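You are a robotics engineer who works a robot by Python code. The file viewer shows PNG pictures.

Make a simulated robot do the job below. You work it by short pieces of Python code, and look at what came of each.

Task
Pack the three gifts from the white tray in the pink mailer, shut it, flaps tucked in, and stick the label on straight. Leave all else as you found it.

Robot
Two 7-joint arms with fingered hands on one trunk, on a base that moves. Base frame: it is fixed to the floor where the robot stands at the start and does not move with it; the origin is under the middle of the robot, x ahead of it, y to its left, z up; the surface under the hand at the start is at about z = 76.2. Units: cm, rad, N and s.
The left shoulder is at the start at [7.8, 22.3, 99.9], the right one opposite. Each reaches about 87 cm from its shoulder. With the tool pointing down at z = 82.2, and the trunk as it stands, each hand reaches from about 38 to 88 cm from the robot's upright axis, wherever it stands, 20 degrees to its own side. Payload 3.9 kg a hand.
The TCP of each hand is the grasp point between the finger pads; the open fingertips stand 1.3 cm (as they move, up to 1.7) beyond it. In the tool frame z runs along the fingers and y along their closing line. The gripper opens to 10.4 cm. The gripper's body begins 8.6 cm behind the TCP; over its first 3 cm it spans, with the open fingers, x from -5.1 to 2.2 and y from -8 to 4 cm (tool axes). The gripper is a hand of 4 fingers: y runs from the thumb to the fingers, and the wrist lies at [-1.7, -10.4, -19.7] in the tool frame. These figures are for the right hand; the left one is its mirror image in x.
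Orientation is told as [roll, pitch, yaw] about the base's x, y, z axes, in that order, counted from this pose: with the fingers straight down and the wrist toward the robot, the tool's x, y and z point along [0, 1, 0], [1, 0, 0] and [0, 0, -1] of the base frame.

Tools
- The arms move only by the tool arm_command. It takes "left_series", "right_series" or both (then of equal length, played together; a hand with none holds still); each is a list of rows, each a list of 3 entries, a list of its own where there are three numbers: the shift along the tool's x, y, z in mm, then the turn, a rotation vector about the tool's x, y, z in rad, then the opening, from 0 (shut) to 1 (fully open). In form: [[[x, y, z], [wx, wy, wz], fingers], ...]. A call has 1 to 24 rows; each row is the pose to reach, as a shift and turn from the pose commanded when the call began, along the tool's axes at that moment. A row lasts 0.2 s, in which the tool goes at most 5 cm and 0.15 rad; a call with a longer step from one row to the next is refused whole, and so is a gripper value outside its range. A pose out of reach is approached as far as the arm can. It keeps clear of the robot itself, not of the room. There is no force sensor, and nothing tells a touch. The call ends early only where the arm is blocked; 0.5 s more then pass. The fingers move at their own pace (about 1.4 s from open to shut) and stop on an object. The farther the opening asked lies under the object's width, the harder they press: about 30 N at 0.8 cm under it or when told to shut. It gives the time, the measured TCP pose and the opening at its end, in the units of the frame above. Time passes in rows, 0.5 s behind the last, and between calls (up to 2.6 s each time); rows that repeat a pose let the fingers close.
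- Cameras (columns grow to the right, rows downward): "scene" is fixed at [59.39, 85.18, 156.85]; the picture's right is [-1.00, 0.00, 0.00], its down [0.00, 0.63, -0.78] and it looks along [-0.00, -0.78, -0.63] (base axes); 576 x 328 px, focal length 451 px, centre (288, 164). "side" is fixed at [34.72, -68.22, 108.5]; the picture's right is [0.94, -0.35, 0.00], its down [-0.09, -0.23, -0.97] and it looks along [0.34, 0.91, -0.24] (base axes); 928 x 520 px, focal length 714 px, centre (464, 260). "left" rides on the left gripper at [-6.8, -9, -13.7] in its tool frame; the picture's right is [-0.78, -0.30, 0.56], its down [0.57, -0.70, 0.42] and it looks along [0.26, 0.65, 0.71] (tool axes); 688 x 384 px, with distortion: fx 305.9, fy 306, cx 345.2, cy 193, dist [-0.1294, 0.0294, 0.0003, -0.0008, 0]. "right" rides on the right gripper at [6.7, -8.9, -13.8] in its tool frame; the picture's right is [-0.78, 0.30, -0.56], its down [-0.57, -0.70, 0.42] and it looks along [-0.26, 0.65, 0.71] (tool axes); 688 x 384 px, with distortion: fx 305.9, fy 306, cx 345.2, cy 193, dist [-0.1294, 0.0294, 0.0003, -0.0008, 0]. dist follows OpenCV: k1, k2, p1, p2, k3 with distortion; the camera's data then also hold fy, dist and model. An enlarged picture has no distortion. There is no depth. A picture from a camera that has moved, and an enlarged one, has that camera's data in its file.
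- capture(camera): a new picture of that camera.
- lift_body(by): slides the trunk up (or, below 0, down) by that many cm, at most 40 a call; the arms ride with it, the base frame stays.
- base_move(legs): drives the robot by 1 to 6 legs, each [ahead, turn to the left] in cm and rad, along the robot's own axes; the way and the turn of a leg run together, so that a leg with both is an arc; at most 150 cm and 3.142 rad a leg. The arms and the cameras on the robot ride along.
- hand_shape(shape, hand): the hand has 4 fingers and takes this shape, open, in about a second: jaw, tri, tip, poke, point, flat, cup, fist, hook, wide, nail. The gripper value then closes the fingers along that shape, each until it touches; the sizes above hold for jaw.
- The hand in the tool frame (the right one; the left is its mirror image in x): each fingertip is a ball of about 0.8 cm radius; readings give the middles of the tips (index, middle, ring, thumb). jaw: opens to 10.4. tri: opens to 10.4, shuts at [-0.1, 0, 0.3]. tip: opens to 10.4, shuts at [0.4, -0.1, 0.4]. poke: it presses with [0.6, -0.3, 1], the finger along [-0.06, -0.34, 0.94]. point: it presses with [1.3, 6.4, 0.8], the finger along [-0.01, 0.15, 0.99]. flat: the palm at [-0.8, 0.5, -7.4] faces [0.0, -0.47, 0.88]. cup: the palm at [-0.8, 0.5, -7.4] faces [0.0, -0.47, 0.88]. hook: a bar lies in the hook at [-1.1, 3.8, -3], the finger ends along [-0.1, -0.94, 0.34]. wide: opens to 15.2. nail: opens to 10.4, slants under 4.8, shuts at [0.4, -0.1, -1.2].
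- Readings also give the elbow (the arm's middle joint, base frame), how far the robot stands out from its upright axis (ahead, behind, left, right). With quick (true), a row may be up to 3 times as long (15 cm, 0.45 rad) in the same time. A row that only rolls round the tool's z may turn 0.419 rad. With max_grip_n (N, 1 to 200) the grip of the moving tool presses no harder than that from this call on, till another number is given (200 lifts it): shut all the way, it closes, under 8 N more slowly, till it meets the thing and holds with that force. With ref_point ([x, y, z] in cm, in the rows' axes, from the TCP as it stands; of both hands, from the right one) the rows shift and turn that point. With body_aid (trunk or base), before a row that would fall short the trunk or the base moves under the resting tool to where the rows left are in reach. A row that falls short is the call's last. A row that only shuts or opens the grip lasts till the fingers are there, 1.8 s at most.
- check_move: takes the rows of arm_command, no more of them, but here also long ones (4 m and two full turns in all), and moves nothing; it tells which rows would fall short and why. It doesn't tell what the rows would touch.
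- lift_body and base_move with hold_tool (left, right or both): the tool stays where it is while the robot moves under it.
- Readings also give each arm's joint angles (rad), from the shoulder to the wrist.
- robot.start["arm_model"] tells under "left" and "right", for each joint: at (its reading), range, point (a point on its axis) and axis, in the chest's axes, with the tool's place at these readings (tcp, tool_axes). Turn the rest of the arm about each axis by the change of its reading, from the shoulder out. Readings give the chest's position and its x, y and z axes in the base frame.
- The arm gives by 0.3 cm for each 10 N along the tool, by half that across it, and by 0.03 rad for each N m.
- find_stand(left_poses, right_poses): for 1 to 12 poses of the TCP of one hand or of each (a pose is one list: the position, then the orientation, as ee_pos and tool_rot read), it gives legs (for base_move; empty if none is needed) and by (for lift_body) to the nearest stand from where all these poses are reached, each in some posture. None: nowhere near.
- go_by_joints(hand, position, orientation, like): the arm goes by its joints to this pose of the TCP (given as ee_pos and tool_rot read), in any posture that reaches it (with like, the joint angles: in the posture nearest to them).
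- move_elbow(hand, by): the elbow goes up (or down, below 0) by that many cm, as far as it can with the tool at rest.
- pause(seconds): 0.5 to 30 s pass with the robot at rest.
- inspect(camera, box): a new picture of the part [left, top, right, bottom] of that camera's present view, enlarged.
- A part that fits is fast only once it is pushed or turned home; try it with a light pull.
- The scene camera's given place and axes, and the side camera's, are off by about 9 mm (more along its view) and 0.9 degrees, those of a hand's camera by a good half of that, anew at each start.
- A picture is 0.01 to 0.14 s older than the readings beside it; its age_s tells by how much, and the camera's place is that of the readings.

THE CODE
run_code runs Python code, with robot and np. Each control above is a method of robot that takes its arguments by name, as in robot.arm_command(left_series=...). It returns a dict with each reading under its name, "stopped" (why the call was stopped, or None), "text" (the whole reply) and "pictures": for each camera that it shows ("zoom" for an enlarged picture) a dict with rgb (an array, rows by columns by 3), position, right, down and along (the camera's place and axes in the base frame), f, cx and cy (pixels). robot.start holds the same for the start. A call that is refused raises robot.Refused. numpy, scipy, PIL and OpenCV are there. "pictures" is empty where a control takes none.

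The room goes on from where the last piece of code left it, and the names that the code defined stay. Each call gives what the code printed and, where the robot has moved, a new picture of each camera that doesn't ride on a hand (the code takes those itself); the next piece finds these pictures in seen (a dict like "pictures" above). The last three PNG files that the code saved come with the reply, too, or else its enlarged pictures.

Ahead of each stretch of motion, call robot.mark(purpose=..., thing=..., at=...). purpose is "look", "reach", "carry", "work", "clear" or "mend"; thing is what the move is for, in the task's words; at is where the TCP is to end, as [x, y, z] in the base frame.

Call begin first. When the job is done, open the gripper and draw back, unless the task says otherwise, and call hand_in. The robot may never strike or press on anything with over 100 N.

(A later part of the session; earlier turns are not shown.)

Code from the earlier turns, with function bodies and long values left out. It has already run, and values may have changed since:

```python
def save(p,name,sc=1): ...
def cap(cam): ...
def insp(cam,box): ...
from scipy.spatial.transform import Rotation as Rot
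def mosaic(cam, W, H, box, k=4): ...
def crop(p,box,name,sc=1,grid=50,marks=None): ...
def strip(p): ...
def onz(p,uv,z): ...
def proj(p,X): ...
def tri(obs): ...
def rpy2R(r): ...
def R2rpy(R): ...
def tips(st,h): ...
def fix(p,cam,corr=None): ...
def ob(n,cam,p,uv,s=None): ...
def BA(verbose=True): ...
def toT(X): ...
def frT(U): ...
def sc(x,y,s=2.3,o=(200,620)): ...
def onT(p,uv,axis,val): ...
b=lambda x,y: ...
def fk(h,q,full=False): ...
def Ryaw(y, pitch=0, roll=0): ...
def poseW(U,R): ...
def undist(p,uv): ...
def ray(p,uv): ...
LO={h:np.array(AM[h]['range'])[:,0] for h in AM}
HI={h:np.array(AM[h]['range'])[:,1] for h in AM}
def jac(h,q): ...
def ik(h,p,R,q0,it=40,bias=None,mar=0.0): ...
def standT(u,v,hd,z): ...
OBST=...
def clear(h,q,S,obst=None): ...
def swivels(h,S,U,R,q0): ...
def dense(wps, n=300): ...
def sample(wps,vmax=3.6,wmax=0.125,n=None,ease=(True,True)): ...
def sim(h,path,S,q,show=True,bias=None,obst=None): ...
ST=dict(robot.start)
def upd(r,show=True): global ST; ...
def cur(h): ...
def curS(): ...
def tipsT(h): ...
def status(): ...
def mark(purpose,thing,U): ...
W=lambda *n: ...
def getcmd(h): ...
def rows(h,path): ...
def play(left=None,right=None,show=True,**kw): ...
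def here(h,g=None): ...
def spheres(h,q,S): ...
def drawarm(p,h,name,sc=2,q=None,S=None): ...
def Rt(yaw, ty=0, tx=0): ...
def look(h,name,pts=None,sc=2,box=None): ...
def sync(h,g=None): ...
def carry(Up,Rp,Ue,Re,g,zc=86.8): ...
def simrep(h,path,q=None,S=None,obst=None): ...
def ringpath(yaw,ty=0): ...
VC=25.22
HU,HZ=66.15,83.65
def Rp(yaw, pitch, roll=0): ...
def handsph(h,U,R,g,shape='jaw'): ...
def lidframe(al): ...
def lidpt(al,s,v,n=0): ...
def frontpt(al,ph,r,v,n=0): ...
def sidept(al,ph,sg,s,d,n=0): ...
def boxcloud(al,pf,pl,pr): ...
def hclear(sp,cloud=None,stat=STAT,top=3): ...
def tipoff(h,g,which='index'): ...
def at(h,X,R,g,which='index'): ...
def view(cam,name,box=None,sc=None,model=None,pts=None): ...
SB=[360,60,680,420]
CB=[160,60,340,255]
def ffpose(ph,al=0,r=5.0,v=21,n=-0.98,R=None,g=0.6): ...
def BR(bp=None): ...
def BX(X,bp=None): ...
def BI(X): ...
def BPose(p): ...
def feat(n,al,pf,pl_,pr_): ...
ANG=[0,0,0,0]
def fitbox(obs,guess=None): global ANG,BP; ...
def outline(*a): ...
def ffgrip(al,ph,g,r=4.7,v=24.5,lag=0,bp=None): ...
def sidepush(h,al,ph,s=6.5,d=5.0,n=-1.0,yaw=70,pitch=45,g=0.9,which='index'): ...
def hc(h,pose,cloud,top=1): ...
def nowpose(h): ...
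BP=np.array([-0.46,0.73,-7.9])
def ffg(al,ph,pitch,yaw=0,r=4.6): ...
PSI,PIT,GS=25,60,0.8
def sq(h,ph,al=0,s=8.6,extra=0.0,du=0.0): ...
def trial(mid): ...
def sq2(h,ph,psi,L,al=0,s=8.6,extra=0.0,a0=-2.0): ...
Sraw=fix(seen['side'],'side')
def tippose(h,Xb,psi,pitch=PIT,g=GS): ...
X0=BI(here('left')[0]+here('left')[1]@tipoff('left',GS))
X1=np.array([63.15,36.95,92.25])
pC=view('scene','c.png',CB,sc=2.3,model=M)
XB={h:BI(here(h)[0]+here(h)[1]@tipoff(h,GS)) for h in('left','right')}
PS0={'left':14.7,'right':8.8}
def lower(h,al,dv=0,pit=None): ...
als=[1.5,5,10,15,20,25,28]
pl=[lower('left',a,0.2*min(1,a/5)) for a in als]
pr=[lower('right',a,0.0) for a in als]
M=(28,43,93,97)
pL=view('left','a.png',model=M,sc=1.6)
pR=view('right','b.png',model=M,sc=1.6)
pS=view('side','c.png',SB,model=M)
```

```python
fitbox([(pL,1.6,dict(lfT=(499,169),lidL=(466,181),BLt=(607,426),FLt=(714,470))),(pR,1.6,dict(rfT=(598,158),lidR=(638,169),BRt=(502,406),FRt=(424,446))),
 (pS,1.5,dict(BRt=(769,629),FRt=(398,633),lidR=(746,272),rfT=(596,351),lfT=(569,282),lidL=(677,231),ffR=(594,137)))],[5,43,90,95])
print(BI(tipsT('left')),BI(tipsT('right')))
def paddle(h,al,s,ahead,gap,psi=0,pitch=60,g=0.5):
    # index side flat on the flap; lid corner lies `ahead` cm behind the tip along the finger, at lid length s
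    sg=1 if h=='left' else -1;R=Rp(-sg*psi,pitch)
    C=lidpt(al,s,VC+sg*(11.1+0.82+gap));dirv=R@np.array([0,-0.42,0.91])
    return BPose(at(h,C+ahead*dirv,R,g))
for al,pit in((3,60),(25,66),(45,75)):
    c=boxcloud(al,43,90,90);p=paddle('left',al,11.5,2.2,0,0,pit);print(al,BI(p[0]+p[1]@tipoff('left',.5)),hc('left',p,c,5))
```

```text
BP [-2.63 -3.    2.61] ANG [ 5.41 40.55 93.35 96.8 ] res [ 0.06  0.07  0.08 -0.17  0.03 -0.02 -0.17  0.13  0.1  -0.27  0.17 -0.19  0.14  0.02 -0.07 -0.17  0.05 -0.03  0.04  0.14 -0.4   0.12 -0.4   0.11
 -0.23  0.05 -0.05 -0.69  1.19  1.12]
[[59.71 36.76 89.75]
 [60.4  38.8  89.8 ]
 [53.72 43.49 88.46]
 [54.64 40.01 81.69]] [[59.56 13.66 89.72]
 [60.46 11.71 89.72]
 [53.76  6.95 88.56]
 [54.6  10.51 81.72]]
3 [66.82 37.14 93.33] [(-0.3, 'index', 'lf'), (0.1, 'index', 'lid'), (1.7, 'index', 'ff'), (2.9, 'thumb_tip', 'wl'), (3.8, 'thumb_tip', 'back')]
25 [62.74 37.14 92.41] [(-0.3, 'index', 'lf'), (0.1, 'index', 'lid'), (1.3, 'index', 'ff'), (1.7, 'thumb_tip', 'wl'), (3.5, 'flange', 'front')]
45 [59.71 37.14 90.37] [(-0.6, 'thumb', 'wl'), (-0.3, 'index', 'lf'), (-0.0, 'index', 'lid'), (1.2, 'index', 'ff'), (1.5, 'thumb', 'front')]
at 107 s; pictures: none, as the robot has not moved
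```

```python
GP=0.35
def tp2(h,X,psi,pitch,g):
    sg=1 if h=='left' else -1
    return BPose(at(h,[X[0],VC+sg*X[1],X[2]],Rp(-sg*psi,pitch),g))
def paddle(h,al,s,ahead,gap,psi=0,pitch=60,g=GP):
    sg=1 if h=='left' else -1;R=Rp(-sg*psi,pitch)
    C=lidpt(al,s,VC+sg*(11.1+0.82+gap));dirv=R@np.array([0,-0.47,0.88])
    return BPose(at(h,C+ahead*dirv,R,g))
def slide(h):
    return [here(h),tp2(h,[61.5,11.65,91.8],15,58,0.6),tp2(h,[63.6,11.85,93.0],5,62,0.45),paddle(h,1,12.3,2.6,0.05,0,64)]
pl=sample(slide('left'),vmax=1.6,wmax=0.09);pr=sample(slide('right'),n=len(pl))
c=boxcloud(2,42,91,91)
for a,b in zip(pl,pr): print(BI(a[0]+a[1]@tipoff('left',a[2])),[x for x in hc('left',a,c,6) if x[0]<1.5],[x for x in hc('right',b,c,6) if x[0]<1.5 and x[2]!='rf'])
for al in (10,20,30,40,50,60,68,75,80):
    c=boxcloud(al,42,90,90);pit=np.interp(al,[0,30,80],[64,68,60]);ah=np.interp(al,[0,40,80],[2.6,2.4,1.2]);p=paddle('left',al,12.3,ah,0,0,pit)
    print(al,BI(p[0]+p[1]@tipoff('left',GP)),[x for x in hc('left',p,c,7) if x[0]<1.5])
for h,p in(('left',pl),('right',pr)):
    simrep(h,p+[paddle(h,al,12.3,2.2,0,0,64) for al in range(5,81,7)],obst={'table':OBST['table']})
```

```text
[59.8  36.96 90.01] [(-0.0, 'index_tip', 'lf')] []
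[60.22 36.91 90.54] [(-0.1, 'index_tip', 'lf'), (1.3, 'thumb_tip', 'wl')] [(1.2, 'thumb_tip', 'wr')]
[60.95 36.86 91.33] [(-0.2, 'index_tip', 'lf'), (0.9, 'thumb_tip', 'wl')] [(0.9, 'thumb_tip', 'wr')]
[61.84 36.9  92.05] [(-0.1, 'index_tip', 'lf'), (1.4, 'thumb_tip', 'wl')] [(1.3, 'thumb_tip', 'wr')]
[62.62 36.99 92.56] [(-0.1, 'index', 'lf')] []
[63.7  37.08 93.04] [(-0.1, 'index', 'lf')] []
[65.02 37.12 93.4 ] [(-0.2, 'index', 'lf'), (0.5, 'index_tip', 'lid')] [(1.0, 'index_tip', 'lid')]
[66.33 37.16 93.66] [(-0.2, 'index', 'lf'), (0.1, 'index', 'lid')] [(0.1, 'index', 'lid')]
[67.17 37.18 93.8 ] [(-0.2, 'index', 'lf'), (0.3, 'index', 'lid'), (1.1, 'index', 'ff')] [(0.0, 'index', 'lid'), (1.1, 'index', 'ff')]
[67.46 37.19 93.85] [(-0.3, 'palm', 'lf'), (0.1, 'index', 'lid'), (1.0, 'index', 'ff')] [(-0.1, 'index', 'lid'), (0.9, 'index', 'ff')]
10 [65.55 37.14 93.74] [(-0.3, 'index', 'lf'), (0.1, 'index', 'lid'), (0.9, 'index', 'ff')]
20 [63.5  37.14 93.26] [(-0.3, 'index', 'lf'), (0.0, 'index', 'lid'), (0.7, 'index', 'ff')]
30 [61.57 37.14 92.43] [(-0.3, 'index', 'lf'), (-0.1, 'index', 'lid'), (0.6, 'index', 'ff')]
40 [59.73 37.14 91.19] [(-0.3, 'index', 'lf'), (-0.1, 'index', 'lid'), (0.3, 'index', 'ff')]
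50 [57.98 37.14 89.88] [(-0.3, 'index', 'ff'), (-0.1, 'index', 'lf'), (0.0, 'index', 'lid'), (0.5, 'thumb', 'wl'), (1.3, 'thumb', 'front')]
60 [56.53 37.14 88.33] [(-0.6, 'thumb', 'wl'), (-0.2, 'palm', 'ff'), (-0.1, 'index', 'lf'), (-0.0, 'thumb', 'front'), (0.1, 'index', 'lid')]
68 [55.61 37.14 86.96] [(-0.7, 'thumb', 'wl'), (-0.5, 'thumb', 'front'), (-0.2, 'thumb', 'ff'), (-0.0, 'index', 'lf'), (0.1, 'index', 'lid')]
75 [55.   37.14 85.7 ] [(-0.7, 'thumb', 'front'), (-0.7, 'thumb', 'wl'), (-0.0, 'index', 'lf'), (0.2, 'index', 'lid'), (0.5, 'thumb', 'ff')]
80 [54.67 37.14 84.77] [(-0.7, 'thumb', 'front'), (-0.7, 'thumb', 'wl'), (-0.0, 'index', 'lf'), (0.2, 'index', 'lid'), (0.8, 'thumb', 'ff')]
21 rows; min clear (3.9, 'thumb', 'table') row 20 max err 0.01 min margin 0.00 j2 row 8 min|q6| 0.04 end el [-1.53 45.26 96.99] [-0.64 -0.11 -0.62  1.83  0.46  0.62 -0.83] end clear (3.9, 'thumb', 'table')
21 rows; min clear (3.5, 'thumb', 'table') row 20 max err 0.00 min margin 0.08 j2 row 20 min|q6| 0.31 end el [ 0.54 16.8  96.89] [-0.6  -0.32 -0.08  1.7  -0.65  0.66  0.33] end clear (3.5, 'thumb', 'table')
at 107 s; pictures: none, as the robot has not moved
```

```python
import inspect as _i
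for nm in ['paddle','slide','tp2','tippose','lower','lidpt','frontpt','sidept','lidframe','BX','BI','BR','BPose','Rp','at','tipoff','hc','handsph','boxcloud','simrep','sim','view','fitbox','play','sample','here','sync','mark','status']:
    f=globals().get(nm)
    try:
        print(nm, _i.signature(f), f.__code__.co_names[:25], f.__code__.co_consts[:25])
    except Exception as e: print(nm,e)
status()
view('side','a.png',SB,1.5,model=ANG)
view('scene','b.png',CB,2.3,model=ANG)
```

```text
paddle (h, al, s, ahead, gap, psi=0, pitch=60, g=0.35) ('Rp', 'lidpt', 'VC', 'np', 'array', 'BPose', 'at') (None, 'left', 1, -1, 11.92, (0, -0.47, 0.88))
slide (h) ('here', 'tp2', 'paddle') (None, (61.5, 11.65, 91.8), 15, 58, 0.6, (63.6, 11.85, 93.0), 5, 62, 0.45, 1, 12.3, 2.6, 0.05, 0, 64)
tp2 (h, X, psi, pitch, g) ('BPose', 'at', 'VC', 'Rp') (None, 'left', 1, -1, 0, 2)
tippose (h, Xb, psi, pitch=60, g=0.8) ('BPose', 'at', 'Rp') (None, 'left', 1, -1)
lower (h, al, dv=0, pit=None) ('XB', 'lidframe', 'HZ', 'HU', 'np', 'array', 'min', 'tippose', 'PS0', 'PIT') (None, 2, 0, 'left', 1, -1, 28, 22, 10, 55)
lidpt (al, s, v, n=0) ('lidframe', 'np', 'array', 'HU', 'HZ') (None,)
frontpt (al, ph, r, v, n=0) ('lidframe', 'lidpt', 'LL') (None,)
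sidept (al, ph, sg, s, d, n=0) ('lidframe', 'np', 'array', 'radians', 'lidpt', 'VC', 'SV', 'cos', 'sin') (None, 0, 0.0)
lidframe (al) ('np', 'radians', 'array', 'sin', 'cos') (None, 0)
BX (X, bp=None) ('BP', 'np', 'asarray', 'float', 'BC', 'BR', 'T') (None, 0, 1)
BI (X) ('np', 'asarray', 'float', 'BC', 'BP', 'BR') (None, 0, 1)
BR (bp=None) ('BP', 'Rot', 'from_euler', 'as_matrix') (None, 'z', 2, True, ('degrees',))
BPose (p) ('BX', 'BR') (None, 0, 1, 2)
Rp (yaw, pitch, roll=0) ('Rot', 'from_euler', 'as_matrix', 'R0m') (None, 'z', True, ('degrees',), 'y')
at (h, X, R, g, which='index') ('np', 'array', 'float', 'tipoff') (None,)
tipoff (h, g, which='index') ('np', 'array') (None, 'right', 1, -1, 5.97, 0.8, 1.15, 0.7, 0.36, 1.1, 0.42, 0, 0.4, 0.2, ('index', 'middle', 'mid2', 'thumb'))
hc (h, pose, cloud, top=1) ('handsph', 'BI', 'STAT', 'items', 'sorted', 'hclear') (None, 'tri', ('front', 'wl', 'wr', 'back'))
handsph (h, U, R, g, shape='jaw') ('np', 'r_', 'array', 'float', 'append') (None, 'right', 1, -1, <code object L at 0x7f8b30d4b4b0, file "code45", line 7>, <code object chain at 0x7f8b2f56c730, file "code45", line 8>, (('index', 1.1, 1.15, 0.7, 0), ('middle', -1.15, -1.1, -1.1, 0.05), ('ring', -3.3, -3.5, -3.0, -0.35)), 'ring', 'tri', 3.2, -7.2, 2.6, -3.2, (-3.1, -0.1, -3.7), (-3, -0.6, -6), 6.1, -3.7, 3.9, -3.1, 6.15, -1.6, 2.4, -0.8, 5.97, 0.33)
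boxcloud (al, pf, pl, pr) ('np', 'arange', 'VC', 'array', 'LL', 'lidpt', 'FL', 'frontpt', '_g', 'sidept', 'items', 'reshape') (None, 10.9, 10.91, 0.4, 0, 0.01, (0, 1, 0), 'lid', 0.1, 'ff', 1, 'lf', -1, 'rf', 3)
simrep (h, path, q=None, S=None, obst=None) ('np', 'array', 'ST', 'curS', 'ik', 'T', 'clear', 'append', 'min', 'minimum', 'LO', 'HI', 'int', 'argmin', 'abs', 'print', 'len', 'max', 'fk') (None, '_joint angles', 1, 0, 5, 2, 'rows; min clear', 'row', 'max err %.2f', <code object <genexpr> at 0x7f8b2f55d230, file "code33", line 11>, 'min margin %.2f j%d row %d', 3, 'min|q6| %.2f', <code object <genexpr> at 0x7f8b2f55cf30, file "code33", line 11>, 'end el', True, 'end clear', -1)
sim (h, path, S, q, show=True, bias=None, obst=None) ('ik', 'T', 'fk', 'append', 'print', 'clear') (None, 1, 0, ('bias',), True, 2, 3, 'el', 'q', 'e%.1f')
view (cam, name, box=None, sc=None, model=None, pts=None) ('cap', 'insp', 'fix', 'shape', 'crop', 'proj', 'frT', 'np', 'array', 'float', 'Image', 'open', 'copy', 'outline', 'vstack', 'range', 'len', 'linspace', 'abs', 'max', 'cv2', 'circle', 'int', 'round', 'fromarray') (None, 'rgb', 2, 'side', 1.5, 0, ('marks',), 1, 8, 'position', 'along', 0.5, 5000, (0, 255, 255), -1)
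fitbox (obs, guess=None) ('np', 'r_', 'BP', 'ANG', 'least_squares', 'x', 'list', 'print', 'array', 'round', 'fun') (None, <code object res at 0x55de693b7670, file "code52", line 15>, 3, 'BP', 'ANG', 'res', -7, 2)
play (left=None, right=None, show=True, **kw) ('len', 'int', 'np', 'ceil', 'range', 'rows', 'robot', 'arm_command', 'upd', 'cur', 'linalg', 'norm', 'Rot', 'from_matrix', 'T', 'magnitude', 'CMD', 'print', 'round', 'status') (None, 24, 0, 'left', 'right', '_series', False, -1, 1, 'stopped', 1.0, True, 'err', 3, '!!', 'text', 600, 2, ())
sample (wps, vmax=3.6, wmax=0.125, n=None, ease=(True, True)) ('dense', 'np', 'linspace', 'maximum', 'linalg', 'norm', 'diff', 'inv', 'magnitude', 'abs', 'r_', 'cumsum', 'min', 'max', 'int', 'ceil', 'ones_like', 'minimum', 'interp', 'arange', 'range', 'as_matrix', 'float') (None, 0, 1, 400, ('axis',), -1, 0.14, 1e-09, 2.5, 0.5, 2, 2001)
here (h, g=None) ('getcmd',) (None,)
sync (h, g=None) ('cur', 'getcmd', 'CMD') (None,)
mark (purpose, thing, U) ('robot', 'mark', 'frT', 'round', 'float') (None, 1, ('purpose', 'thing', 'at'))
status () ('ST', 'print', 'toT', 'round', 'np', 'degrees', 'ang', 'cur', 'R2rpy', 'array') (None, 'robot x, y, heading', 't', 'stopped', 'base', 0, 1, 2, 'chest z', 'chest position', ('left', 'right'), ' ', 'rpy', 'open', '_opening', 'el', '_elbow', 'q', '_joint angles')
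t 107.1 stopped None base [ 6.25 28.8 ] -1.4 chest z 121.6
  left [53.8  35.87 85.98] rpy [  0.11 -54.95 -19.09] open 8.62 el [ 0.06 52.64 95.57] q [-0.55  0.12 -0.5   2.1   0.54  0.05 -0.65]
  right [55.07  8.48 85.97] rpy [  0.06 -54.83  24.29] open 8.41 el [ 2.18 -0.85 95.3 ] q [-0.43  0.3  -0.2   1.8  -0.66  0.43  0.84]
at 107 s; pictures: a.png, b.png
```

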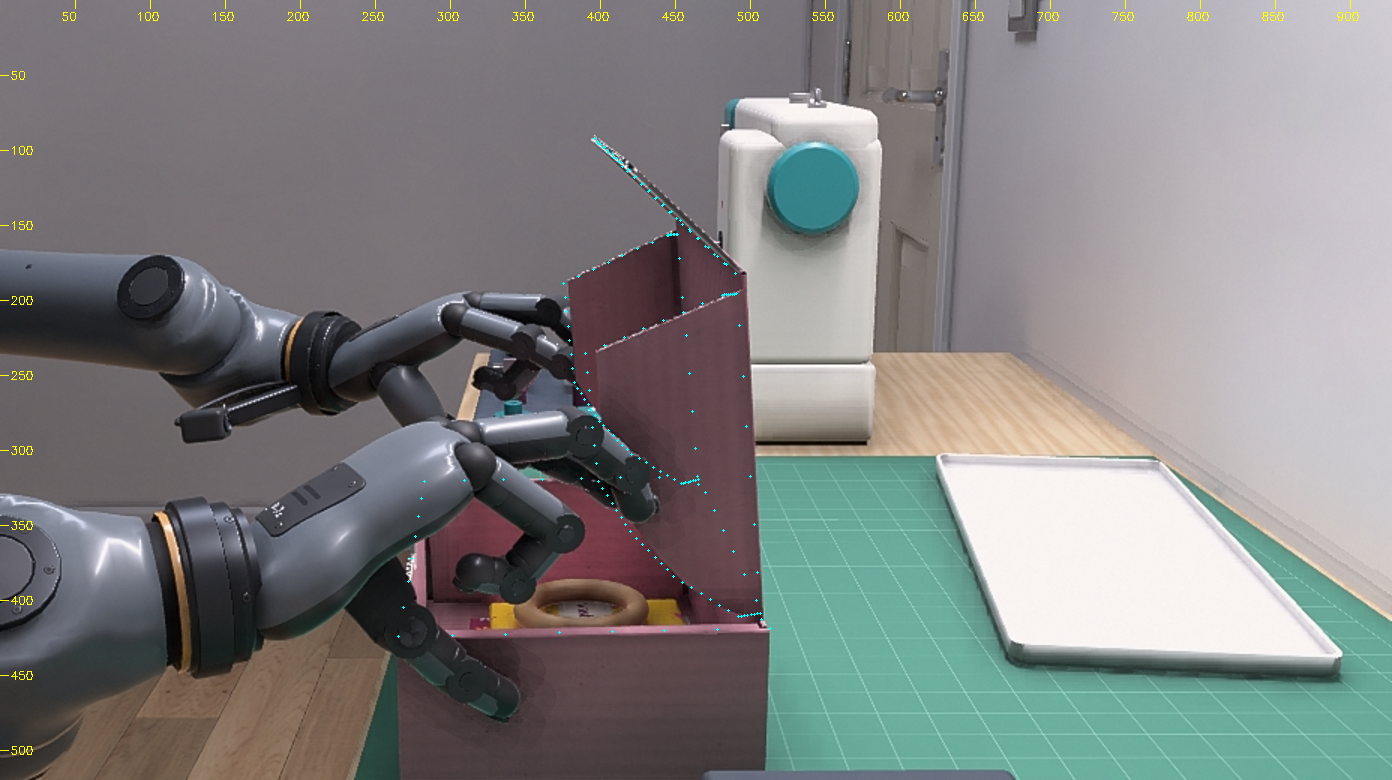

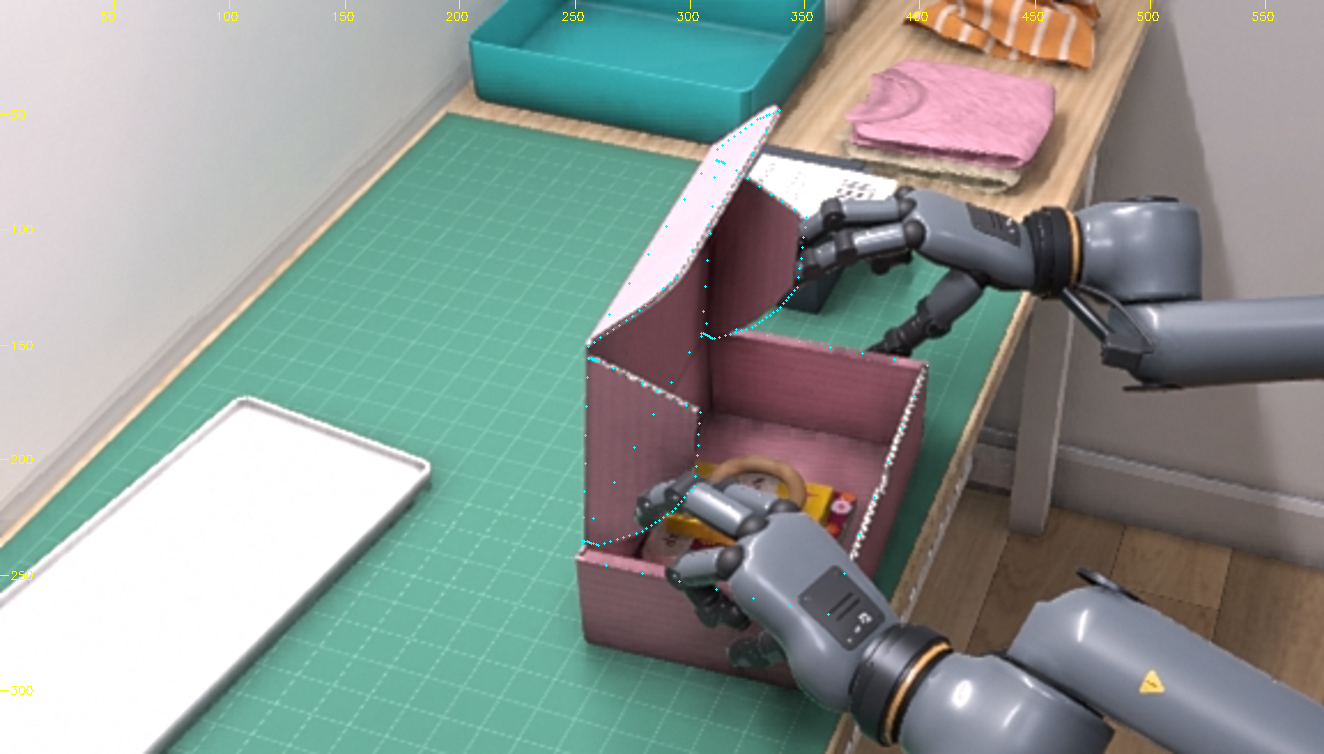

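```python
S_=handsph('right',np.zeros(3),np.eye(3),0.35,'tri')
print(type(S_), len(S_))
try:
    for k,v in S_.items(): print(k,np.round(v,2).tolist())
except Exception as e:
    for x in S_[:80]: print(x if not hasattr(x,'round') else x.round(2))
print(BP,ANG)
print(Rp(0,64).round(2)); print(Rp(0,64,10).round(2))
print([ (np.round(p[0],2),round(p[2],2)) for p in pl][-3:], len(pl))
print(OBST.keys() if hasattr(OBST,'keys') else OBST)
```

```text
<class 'list'> 50
(array([ 1.1,  3.2, -7.2]), 1.1, 'index')
(array([ 1.02,  3.69, -5.92]), 0.85, 'index')
(array([ 0.94,  4.17, -4.63]), 0.85, 'index')
(array([ 0.86,  4.67, -3.31]), 1.15, 'index')
(array([ 0.86,  4.35, -2.57]), 0.85, 'index')
(array([ 0.86,  4.04, -1.84]), 0.85, 'index')
(array([ 0.86,  3.71, -1.08]), 1.0, 'index')
(array([ 0.86,  3.35, -0.6 ]), 0.85, 'index')
(array([ 0.86,  2.98, -0.12]), 0.85, 'index')
(array([0.86, 2.61, 0.38]), 0.8, 'index_tip')
(array([-1.15,  3.2 , -7.2 ]), 1.1, 'middle')
(array([-1.13,  3.69, -5.92]), 0.85, 'middle')
(array([-1.12,  4.17, -4.63]), 0.85, 'middle')
(array([-1.1 ,  4.67, -3.31]), 1.15, 'middle')
(array([-1.1 ,  4.35, -2.56]), 0.85, 'middle')
(array([-1.1 ,  4.04, -1.81]), 0.85, 'middle')
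(array([-1.1 ,  3.71, -1.03]), 1.0, 'middle')
(array([-1.1 ,  3.35, -0.55]), 0.85, 'middle')
(array([-1.1 ,  2.98, -0.07]), 0.85, 'middle')
(array([-1.1 ,  2.61,  0.43]), 0.8, 'middle_tip')
(array([-3.3,  3.2, -7.2]), 1.1, 'ring')
(array([-3.3 ,  3.  , -5.88]), 0.85, 'ring')
(array([-3.3 ,  2.8 , -4.56]), 0.85, 'ring')
(array([-3.3,  2.6, -3.2]), 1.15, 'ring')
(array([-3.23,  1.71, -3.36]), 0.85, 'ring')
(array([-3.17,  0.82, -3.53]), 0.85, 'ring')
(array([-3.1, -0.1, -3.7]), 1.0, 'ring')
(array([-3.07, -0.27, -4.46]), 0.85, 'ring')
(array([-3.03, -0.43, -5.22]), 0.85, 'ring')
(array([-3. , -0.6, -6. ]), 0.8, 'ring_tip')
(array([ 0.5, -1.8, -8.8]), 1.7, 'thumb')
(array([ 0.4 , -2.35, -7.33]), 0.85, 'thumb')
(array([ 0.3 , -2.89, -5.86]), 0.85, 'thumb')
(array([ 0.2 , -3.46, -4.34]), 1.4, 'thumb')
(array([ 0.13, -3.39, -3.38]), 0.85, 'thumb')
(array([ 0.07, -3.32, -2.43]), 0.85, 'thumb')
(array([ 0.  , -3.25, -1.44]), 1.05, 'thumb')
(array([ 0.  , -3.06, -0.89]), 0.85, 'thumb')
(array([ 0.  , -2.86, -0.34]), 0.85, 'thumb')
(array([ 0.  , -2.65,  0.23]), 0.8, 'thumb_tip')
(array([ 0.4,  1.2, -8.8]), 1.9, 'palm')
(array([  0.4,  -1.5, -10.5]), 2.2, 'palm')
(array([  0.4,  -4. , -11.5]), 2.4, 'palm')
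(array([-2.9,  1.2, -8.8]), 1.9, 'palm')
(array([ -2.9,  -1.5, -10.5]), 2.2, 'palm')
(array([ -2.9,  -4. , -11.5]), 2.4, 'palm')
(array([ -1.7,  -5.6, -13.3]), 3.8, 'flange')
(array([ -1.7,  -7.1, -15.3]), 4.0, 'flange')
(array([ -1.7, -10.4, -19.7]), 4.6, 'wrist')
(array([  6.7,  -9.3, -14.5]), 2.0, 'cam')
[-2.63 -3.    2.61] [np.float64(5.4107984713618595), np.float64(40.552487551418146), np.float64(93.35156692615385), np.float64(96.80365955487767)]
[[ 0.    0.44  0.9 ]
 [ 1.    0.    0.  ]
 [ 0.    0.9  -0.44]]
[[ 0.08  0.43  0.9 ]
 [ 0.98 -0.17  0.  ]
 [ 0.16  0.89 -0.44]]
[(array([61.59, 35.33, 91.39]), 0.37), (array([62.47, 35.37, 91.6 ]), 0.35), (array([62.77, 35.39, 91.66]), 0.35)] 10
dict_keys(['table', 'lid', 'flaps', 'front', 'wl', 'wr', 'back', 'sew', 'wall', 'disp', 'flaps2', 'wheel'])
at 107 s; pictures: none, as the robot has not moved
```

```python
def pad2(h,al,s,gap,psi=0,rollo=0,pitch=64,g=0.35,back=1.3):
    sg=1 if h=='left' else -1
    sp=[x for x in handsph(h,np.zeros(3),np.eye(3),g,'tri') if x[2].startswith('index')]
    mcp,pip=sp[0][0],sp[3][0]
    P=pip+(mcp-pip)/np.linalg.norm(mcp-pip)*back
    R=Rot.from_euler('x',sg*rollo,degrees=True).as_matrix()@Rp(-sg*psi,pitch)
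    X=lidpt(al,s,VC+sg*(11.92+gap))
    return BPose((X-R@P,R,g))
def slide2(h):
    return [here(h),tp2(h,(61.5,11.7,91.6),15,58,0.6),tp2(h,(64.2,12.1,92.8),5,62,0.45),pad2(h,ANG[0],13.3,0.4)]
SW=[(ANG[0],13.3,-0.3,0,0),(ANG[0]+1,13.0,-0.3,0,0),(12,12.75,-0.3,0,0),(20,12.55,-0.3,0,0),(28,12.45,-0.3,0,1),(36,12.4,-0.3,1,4),(44,12.4,-0.3,2,7),(52,12.4,-0.3,3,9)]
for h in ('left','right'):
    p=pad2(h,30,12.4,0,0,9); sp=handsph(h,p[0],p[1],p[2],'tri')
    print(h,'thumb v off',[ (BI(x[0])[1]-VC).round(2) for x in sp if x[2] in('thumb_tip','index_tip')])
for al,s,gap,psi,ro in SW:
    p=pad2('right',al,s,gap,psi,ro)
    print(al,np.round(p[0],1),hc('right',p,boxcloud(al,42,97,97)))
```

```text
left thumb v off [np.float64(12.56), np.float64(14.13)]
right thumb v off [np.float64(-12.56), np.float64(-14.13)]
5.4107984713618595 [65.1 10.1 91.1] [(-0.4, 'index', 'rf')]
6.4107984713618595 [64.9 10.1 90.8] [(-0.4, 'index', 'rf')]
12 [63.7 10.  90.4] [(-0.4, 'index', 'rf')]
20 [62.   9.9 89.7] [(-0.4, 'index', 'rf')]
28 [60.5  9.8 88.9] [(-0.4, 'index', 'rf')]
36 [59.1  9.4 88. ] [(-0.4, 'index', 'rf')]
44 [57.8  9.1 86.9] [(-0.4, 'index', 'rf')]
52 [56.6  8.9 85.7] [(-0.3, 'index', 'lid')]
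at 107 s; pictures: none, as the robot has not moved
```

```python
def hc2(h,pose,cloud,n=6,skip=()):
    sp=handsph(h,pose[0],pose[1],pose[2],'tri'); out={}
    for c,r,nm in sp:
        X=BI(c)
        for k,P in cloud.items():
            d=np.linalg.norm(P-X,axis=1).min()-r
            out[(nm,k)]=min(out.get((nm,k),99),d)
        for k,(lo,hi) in BW.items():
            d=np.linalg.norm(np.maximum(0,np.maximum(np.array(lo)-X,X-np.array(hi))))-r
            out[(nm,k)]=min(out.get((nm,k),99),d)
        out[(nm,'table')]=min(out.get((nm,'table'),99),np.linalg.norm([max(0,44.6-c[0]),max(0,c[2]-76.2)])-r)
    L=sorted((round(float(v),1),)+k for k,v in out.items() if k not in skip)
    return L[:n]
BW={'front':((50.27,12.87,76.2),(50.55,37.57,83.77)),'wl':((50.27,36.57,76.2),(66.3,37.57,83.77)),'wr':((50.27,12.87,76.2),(66.3,13.87,83.77)),'back':((66.0,12.87,76.2),(66.3,37.57,83.77))}
print(type(boxcloud(5,42,97,97)))
for al,s,gap,psi,ro in SW:
    p=pad2('right',al,s,gap,psi,ro)
    print(round(al),hc2('right',p,boxcloud(al,42,97,97),7))
pl=sample(slide2('left'),vmax=1.8,wmax=0.09); pr=sample(slide2('right'),n=len(pl))
print(len(pl))
for p in pr: print(np.round(BI(p[0]),1),hc2('right',p,boxcloud(ANG[0],42,92,92),4))
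for h,p in (('left',pl),('right',pr)):
    simrep(h,list(p)+[pad2(h,*w) for w in SW],obst={'table':OBST['table']})
```

```text
<class 'dict'>
5 [(-0.2, 'index', 'rf'), (-0.1, 'index', 'lid'), (-0.1, 'palm', 'rf'), (0.2, 'thumb', 'rf'), (0.8, 'thumb', 'lid'), (0.9, 'thumb_tip', 'lid'), (1.0, 'thumb_tip', 'rf')]
6 [(-0.2, 'index', 'rf'), (-0.1, 'index', 'lid'), (-0.1, 'palm', 'rf'), (0.2, 'thumb', 'rf'), (0.8, 'thumb', 'lid'), (0.9, 'thumb_tip', 'lid'), (0.9, 'thumb_tip', 'rf')]
12 [(-0.2, 'index', 'rf'), (-0.1, 'index', 'lid'), (-0.1, 'palm', 'rf'), (0.3, 'thumb', 'rf'), (0.9, 'thumb_tip', 'lid'), (0.9, 'thumb_tip', 'rf'), (1.1, 'thumb', 'lid')]
20 [(-0.3, 'index', 'rf'), (-0.1, 'index', 'lid'), (-0.0, 'palm', 'rf'), (0.3, 'thumb', 'rf'), (1.0, 'thumb_tip', 'rf'), (1.5, 'thumb_tip', 'lid'), (1.6, 'index_tip', 'lid')]
28 [(-0.3, 'index', 'rf'), (-0.1, 'index', 'lid'), (0.1, 'palm', 'rf'), (0.4, 'thumb', 'rf'), (1.0, 'index_tip', 'lid'), (1.2, 'index_tip', 'rf'), (1.3, 'thumb_tip', 'rf')]
36 [(-0.3, 'index', 'rf'), (-0.1, 'index', 'lid'), (0.5, 'index_tip', 'lid'), (0.5, 'palm', 'rf'), (0.7, 'index_tip', 'rf'), (0.8, 'thumb', 'rf'), (1.0, 'thumb', 'wr')]
44 [(-0.2, 'index', 'rf'), (-0.1, 'index', 'lid'), (0.3, 'index_tip', 'lid'), (0.4, 'index_tip', 'rf'), (0.5, 'thumb', 'wr'), (0.6, 'thumb_tip', 'wr'), (0.9, 'palm', 'rf')]
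52 [(-0.1, 'index', 'lid'), (-0.1, 'index', 'rf'), (0.1, 'thumb', 'wr'), (0.4, 'index_tip', 'rf'), (0.5, 'index_tip', 'lid'), (0.6, 'index', 'ff'), (0.6, 'thumb_tip', 'wr')]
10
[57.4 11.6 86.3] [(0.0, 'index_tip', 'rf'), (0.1, 'index', 'rf'), (1.5, 'thumb_tip', 'wr'), (1.6, 'thumb', 'wr')]
[57.9 11.7 86.9] [(0.0, 'index_tip', 'rf'), (0.1, 'index', 'rf'), (1.2, 'thumb_tip', 'wr'), (1.3, 'thumb', 'wr')]
[58.7 11.9 87.8] [(0.1, 'index', 'rf'), (0.1, 'index_tip', 'rf'), (0.9, 'thumb_tip', 'wr'), (1.1, 'thumb', 'wr')]
[59.8 12.  88.7] [(0.1, 'index_tip', 'rf'), (0.2, 'index', 'rf'), (1.3, 'thumb_tip', 'wr'), (1.5, 'thumb', 'wr')]
[60.7 12.  89.4] [(0.2, 'index', 'rf'), (0.2, 'index_tip', 'rf'), (1.9, 'thumb_tip', 'wr'), (2.0, 'thumb', 'wr')]
[61.7 12.1 89.9] [(0.3, 'index', 'rf'), (0.3, 'index_tip', 'rf'), (1.3, 'index_tip', 'lid'), (1.5, 'index', 'lid')]
[63.4 12.1 90.5] [(0.3, 'index', 'rf'), (0.4, 'index_tip', 'rf'), (0.5, 'index', 'lid'), (0.5, 'index_tip', 'lid')]
[65.3 12.  90.9] [(0.3, 'index', 'rf'), (0.4, 'index', 'lid'), (0.4, 'palm', 'rf'), (1.0, 'thumb', 'rf')]
[66.7 12.  91.1] [(0.2, 'index', 'rf'), (0.2, 'palm', 'rf'), (0.5, 'thumb', 'rf'), (0.6, 'index', 'lid')]
[67.1 12.  91.1] [(0.2, 'index', 'rf'), (0.2, 'palm', 'rf'), (0.4, 'thumb', 'rf'), (0.6, 'index', 'lid')]
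18 rows; min clear (6.4, 'thumb', 'table') row 17 max err 0.00 min margin 0.00 j2 row 8 min|q6| 0.04 end el [ 0.63 44.64 96.04] [-0.57 -0.15 -0.54  1.9   0.43  0.4  -0.95] end clear (6.4, 'thumb', 'table')
18 rows; min clear (6.4, 'thumb', 'table') row 17 max err 0.00 min margin 0.09 j2 row 14 min|q6| 0.31 end el [ 2.89 14.02 95.04] [-0.47 -0.23 -0.07  1.72 -0.74  0.54  0.35] end clear (6.4, 'thumb', 'table')
at 107 s; pictures: none, as the robot has not moved
```

```python
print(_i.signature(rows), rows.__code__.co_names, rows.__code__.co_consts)
print(LO,HI)
L=list(pl)+[pad2('left',*w) for w in SW]; R_=list(pr)+[pad2('right',*w) for w in SW]
try:
    r=robot.check_move(left_series=rows('left',L),right_series=rows('right',R_))
    print(r['text'])
except Exception as e: print('E',e)
print(here('left'),cur('left')); print(here('right'),cur('right'))
```

```text
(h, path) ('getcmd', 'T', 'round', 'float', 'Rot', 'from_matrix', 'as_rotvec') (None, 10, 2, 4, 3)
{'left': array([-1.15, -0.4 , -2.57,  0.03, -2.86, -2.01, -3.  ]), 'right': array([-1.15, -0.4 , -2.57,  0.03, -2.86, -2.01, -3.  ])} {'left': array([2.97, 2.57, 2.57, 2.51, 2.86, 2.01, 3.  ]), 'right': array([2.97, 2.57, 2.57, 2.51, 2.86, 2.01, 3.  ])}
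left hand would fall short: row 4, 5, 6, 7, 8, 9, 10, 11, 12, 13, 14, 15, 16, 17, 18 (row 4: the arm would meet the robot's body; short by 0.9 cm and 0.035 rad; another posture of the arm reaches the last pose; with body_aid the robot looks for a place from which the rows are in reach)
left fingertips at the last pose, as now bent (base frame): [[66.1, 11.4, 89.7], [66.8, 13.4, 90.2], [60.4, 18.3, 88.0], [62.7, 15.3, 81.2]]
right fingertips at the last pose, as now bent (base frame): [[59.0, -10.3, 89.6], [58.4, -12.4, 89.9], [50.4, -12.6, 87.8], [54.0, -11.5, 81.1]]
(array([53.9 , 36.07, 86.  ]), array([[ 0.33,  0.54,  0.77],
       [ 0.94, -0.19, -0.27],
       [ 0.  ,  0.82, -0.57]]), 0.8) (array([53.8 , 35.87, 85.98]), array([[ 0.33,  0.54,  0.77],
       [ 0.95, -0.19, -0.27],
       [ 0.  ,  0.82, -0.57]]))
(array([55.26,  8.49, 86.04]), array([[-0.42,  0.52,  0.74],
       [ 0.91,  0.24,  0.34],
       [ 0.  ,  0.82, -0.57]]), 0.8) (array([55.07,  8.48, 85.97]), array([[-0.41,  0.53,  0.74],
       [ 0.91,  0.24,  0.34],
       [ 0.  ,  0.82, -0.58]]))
at 107 s; pictures: scene, side
```

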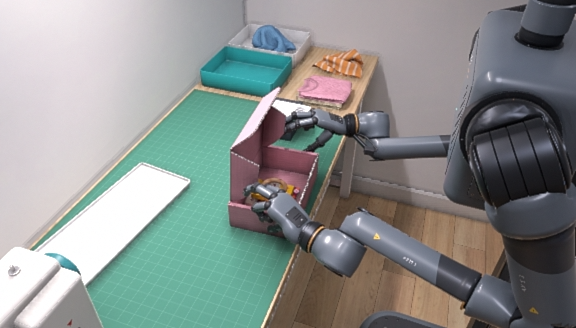

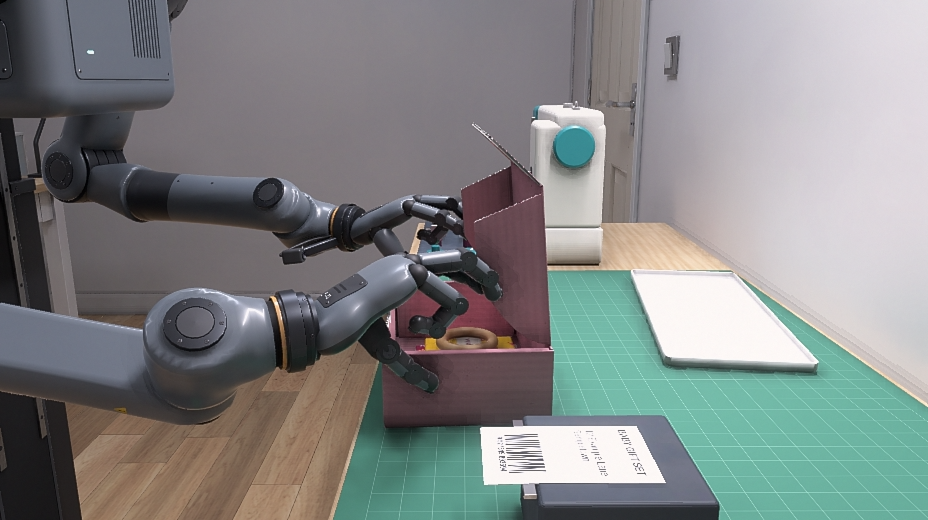

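```python
mark('work','side flaps of the pink mailer',pl[-1][0])
play(left=pl[:3],right=pr[:3])
r=robot.move_elbow(hand='left',by=5); upd(r); print(r['text'][:300]); status()
print(here('left')[0],cur('left')[0])
L=list(pl[3:])+[pad2('left',*w) for w in SW]; R_=list(pr[3:])+[pad2('right',*w) for w in SW]
r=robot.check_move(left_series=rows('left',L),right_series=rows('right',R_)); print(r['text'])
view('side','a.png',SB,1.5,model=ANG)
view('scene','b.png',CB,2.3,model=ANG)
```

```text
left err [-0.08 -0.11  0.08] 0.008
right err [-0.    0.09 -0.19] 0.005
t 108.3 stopped None base [ 6.25 28.8 ] -1.4 chest z 121.59
  left [55.65 35.43 88.16] rpy [  0.4  -57.01 -14.05] open 5.96 el [ 0.12 47.35 95.51] q [-0.56 -0.05 -0.49  2.09  0.47  0.04 -0.72]
  right [56.72  9.   87.65] rpy [  0.29 -56.78  19.64] open 4.02 el [ 2.28  1.67 94.72] q [-0.42  0.21 -0.19  1.82 -0.67  0.36  0.8 ]
t 109.3 stopped None base [ 6.25 28.8 ] -1.4 chest z 121.6
  left [55.61 35.43 88.18] rpy [  0.11 -57.12 -13.87] open 6.9 el [ 0.23 47.52 95.5 ] q [-0.56 -0.05 -0.49  2.09  0.47  0.04 -0.72]
  right [56.69  9.05 87.7 ] rpy [  0.17 -56.95  19.7 ] open 6.71 el [ 2.28  1.67 94.72] q [-0.42  0.21 -0.19  1.82 -0.67  0.36  0.8 ]
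t: 109.3
left_ee_pos: [64.47, 13.84, 88.18]
left_tool_rot: [0.002, -0.997, -0.598]
left_opening: 6.9
left_shape: tri
left_fingertips: [[-1.18, 4.24, 0.35], [1.09, 4.08, 0.41], [3.0, -0.72, -5.33], [0.03, -4.23, 0.33]]
left_joint angles: [-0.56, -0.051, -0.494, 2.093, 0.473, 0.04, -0.719]
left_elbow:
t 109.3 stopped None base [ 6.25 28.8 ] -1.4 chest z 121.6
  left [55.61 35.43 88.18] rpy [  0.11 -57.12 -13.87] open 6.9 el [ 0.23 47.52 95.5 ] q [-0.56 -0.05 -0.49  2.09  0.47  0.04 -0.72]
  right [56.69  9.05 87.7 ] rpy [  0.17 -56.95  19.7 ] open 6.71 el [ 2.28  1.67 94.72] q [-0.42  0.21 -0.19  1.82 -0.67  0.36  0.8 ]
[55.73 35.54 88.08] [55.61 35.43 88.18]
left hand would fall short: row 1, 2, 3, 4, 5, 6, 7, 8, 9, 10, 11, 12, 13, 14, 15 (row 1: the arm would meet the robot's body; short by 1.0 cm and 0.052 rad; another posture of the arm reaches the last pose; with body_aid the robot looks for a place from which the rows are in reach)
left fingertips at the last pose, as now bent (base frame): [[65.8, 11.6, 89.1], [66.5, 13.7, 89.4], [60.4, 18.3, 88.0], [63.0, 15.1, 81.9]]
right fingertips at the last pose, as now bent (base frame): [[58.7, -10.2, 89.2], [58.0, -12.3, 89.4], [50.4, -12.6, 87.8], [54.3, -11.5, 81.7]]
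at 109 s; pictures: scene, side, a.png, b.png
```

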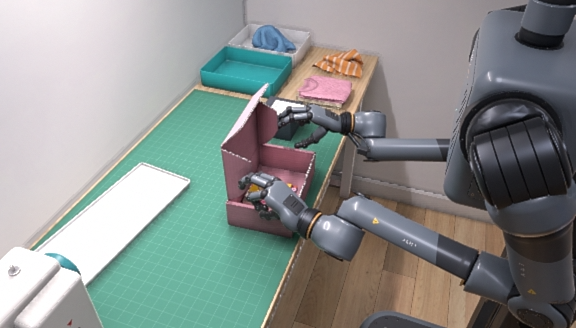

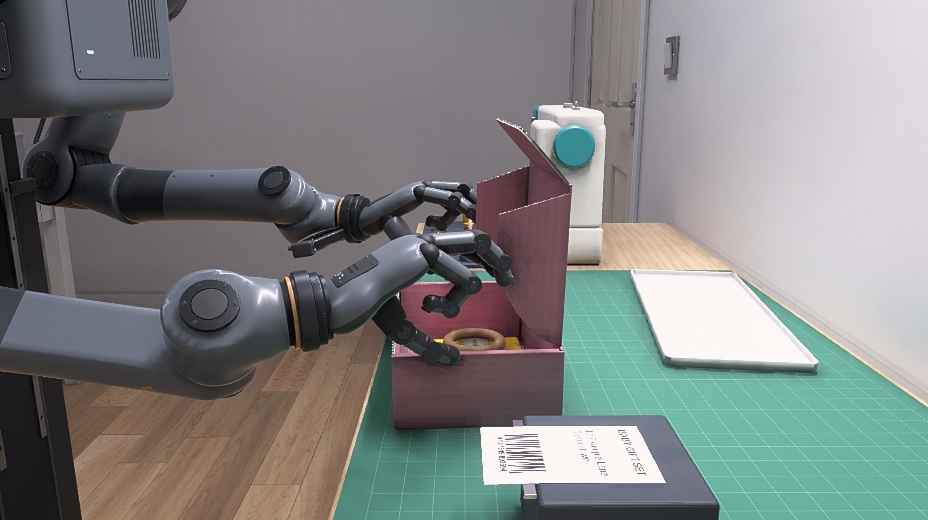

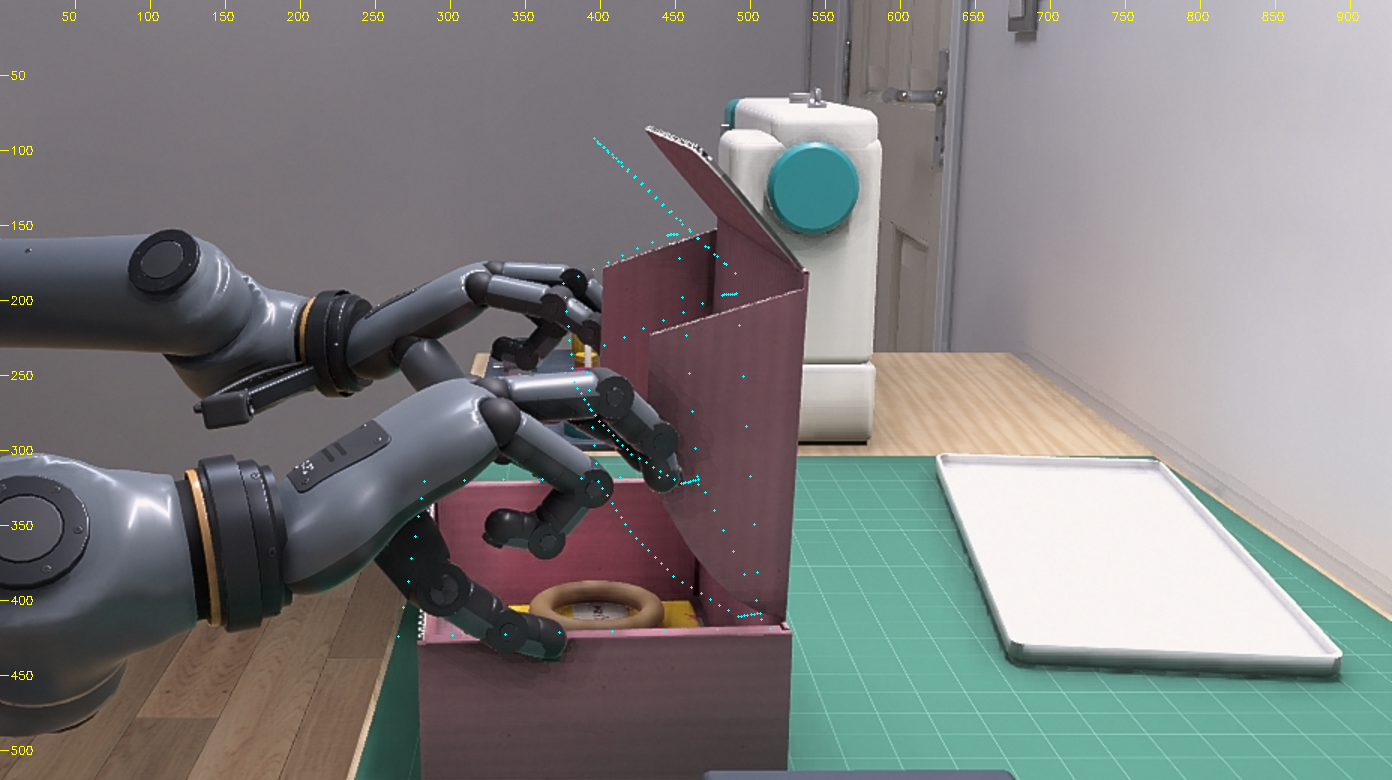

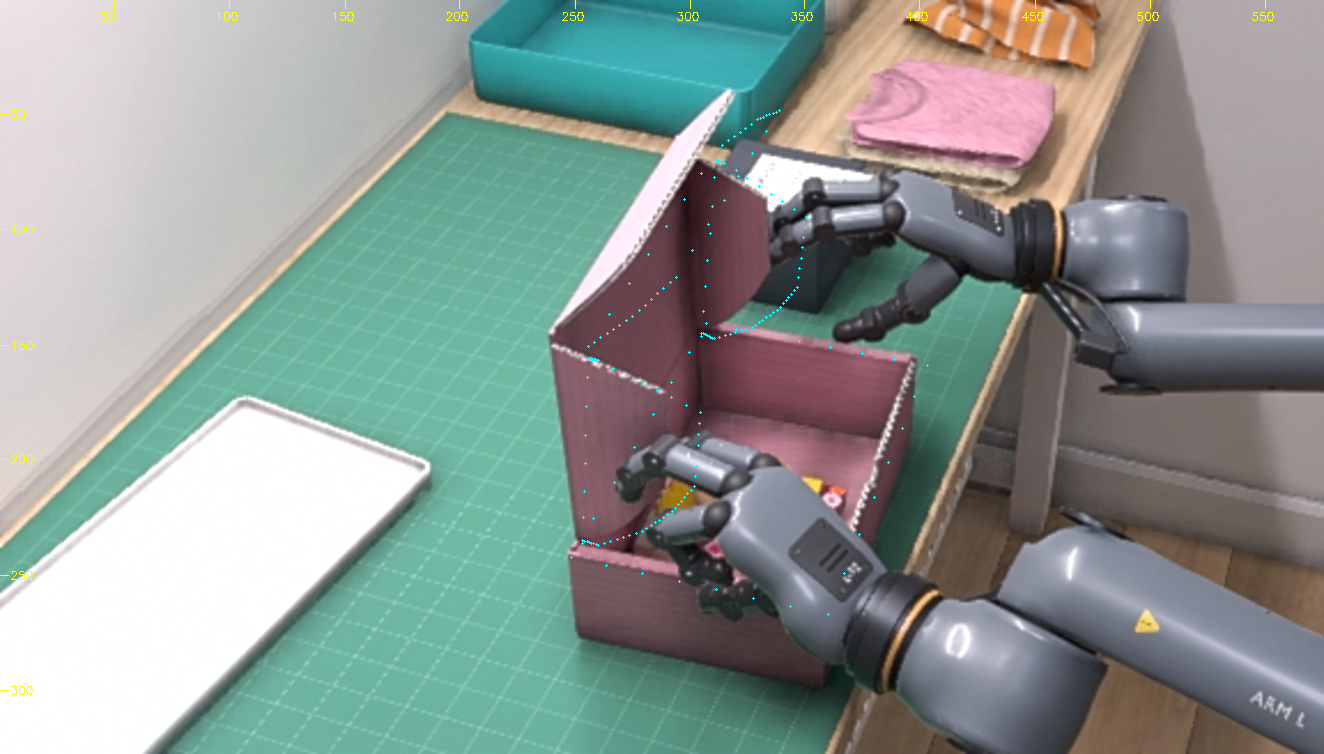

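```python
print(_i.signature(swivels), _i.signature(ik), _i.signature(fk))
ps=fix(cap('side'),'side') if False else None
view('side','a.png',[360,100,620,450],3.2)
view('scene','b.png',[200,70,340,250],5.5)
try:
    p=here('left'); swivels('left',p[0],p[1])
except Exception as e: print('E',e)
```

```text
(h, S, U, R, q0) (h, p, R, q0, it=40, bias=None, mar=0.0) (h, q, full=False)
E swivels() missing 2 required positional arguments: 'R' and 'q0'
at 109 s; pictures: none, as the robot has not moved
```

```python
view('side','a.png',[360,100,620,450],3.2)
view('scene','b.png',[200,70,340,250],5.5)
p=here('left'); o=swivels('left',curS(),p[0],p[1],np.array(ST['left_joint angles'])); print(type(o))
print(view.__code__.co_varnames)
```

```text
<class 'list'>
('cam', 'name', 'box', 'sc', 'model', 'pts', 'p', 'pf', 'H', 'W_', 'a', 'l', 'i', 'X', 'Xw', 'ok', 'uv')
at 109 s; pictures: none, as the robot has not moved
```

```python
pS=view('side','c1.png',SB,1.5,model=ANG)
pC=view('scene','c2.png',CB,2.3,model=ANG)
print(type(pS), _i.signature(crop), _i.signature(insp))
for x in o: print(x)
import os; print(os.getcwd(), sorted(os.listdir('.'))[:40])
```

```text
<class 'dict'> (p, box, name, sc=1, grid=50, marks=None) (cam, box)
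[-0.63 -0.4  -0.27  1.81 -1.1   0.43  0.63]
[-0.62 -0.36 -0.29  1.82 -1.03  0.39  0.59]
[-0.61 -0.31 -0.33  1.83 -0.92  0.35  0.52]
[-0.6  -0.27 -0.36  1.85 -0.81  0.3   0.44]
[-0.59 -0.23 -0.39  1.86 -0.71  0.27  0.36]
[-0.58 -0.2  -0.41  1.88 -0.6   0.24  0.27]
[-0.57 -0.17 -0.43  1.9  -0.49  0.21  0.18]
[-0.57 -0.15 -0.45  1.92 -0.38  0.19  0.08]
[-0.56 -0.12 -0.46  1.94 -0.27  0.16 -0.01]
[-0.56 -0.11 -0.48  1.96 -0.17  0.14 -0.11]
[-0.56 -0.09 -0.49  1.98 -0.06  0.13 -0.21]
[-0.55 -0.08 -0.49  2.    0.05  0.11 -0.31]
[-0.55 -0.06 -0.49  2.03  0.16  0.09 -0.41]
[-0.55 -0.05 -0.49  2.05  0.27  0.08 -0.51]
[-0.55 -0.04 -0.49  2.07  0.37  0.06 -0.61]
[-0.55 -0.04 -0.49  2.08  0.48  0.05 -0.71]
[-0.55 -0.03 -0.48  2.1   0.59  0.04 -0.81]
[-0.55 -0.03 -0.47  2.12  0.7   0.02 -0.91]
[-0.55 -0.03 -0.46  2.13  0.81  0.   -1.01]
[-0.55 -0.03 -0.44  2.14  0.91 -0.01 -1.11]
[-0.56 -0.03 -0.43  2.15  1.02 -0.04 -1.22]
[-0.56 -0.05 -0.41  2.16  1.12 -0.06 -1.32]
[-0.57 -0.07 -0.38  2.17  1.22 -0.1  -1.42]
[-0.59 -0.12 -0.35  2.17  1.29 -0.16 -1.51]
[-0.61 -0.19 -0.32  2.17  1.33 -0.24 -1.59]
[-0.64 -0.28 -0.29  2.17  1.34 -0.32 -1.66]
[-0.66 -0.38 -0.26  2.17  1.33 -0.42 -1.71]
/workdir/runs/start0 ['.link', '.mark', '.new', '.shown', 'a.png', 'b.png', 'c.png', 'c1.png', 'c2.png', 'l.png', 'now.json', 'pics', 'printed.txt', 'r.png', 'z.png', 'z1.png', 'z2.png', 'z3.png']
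at 109 s; pictures: c1.png, c2.png
```

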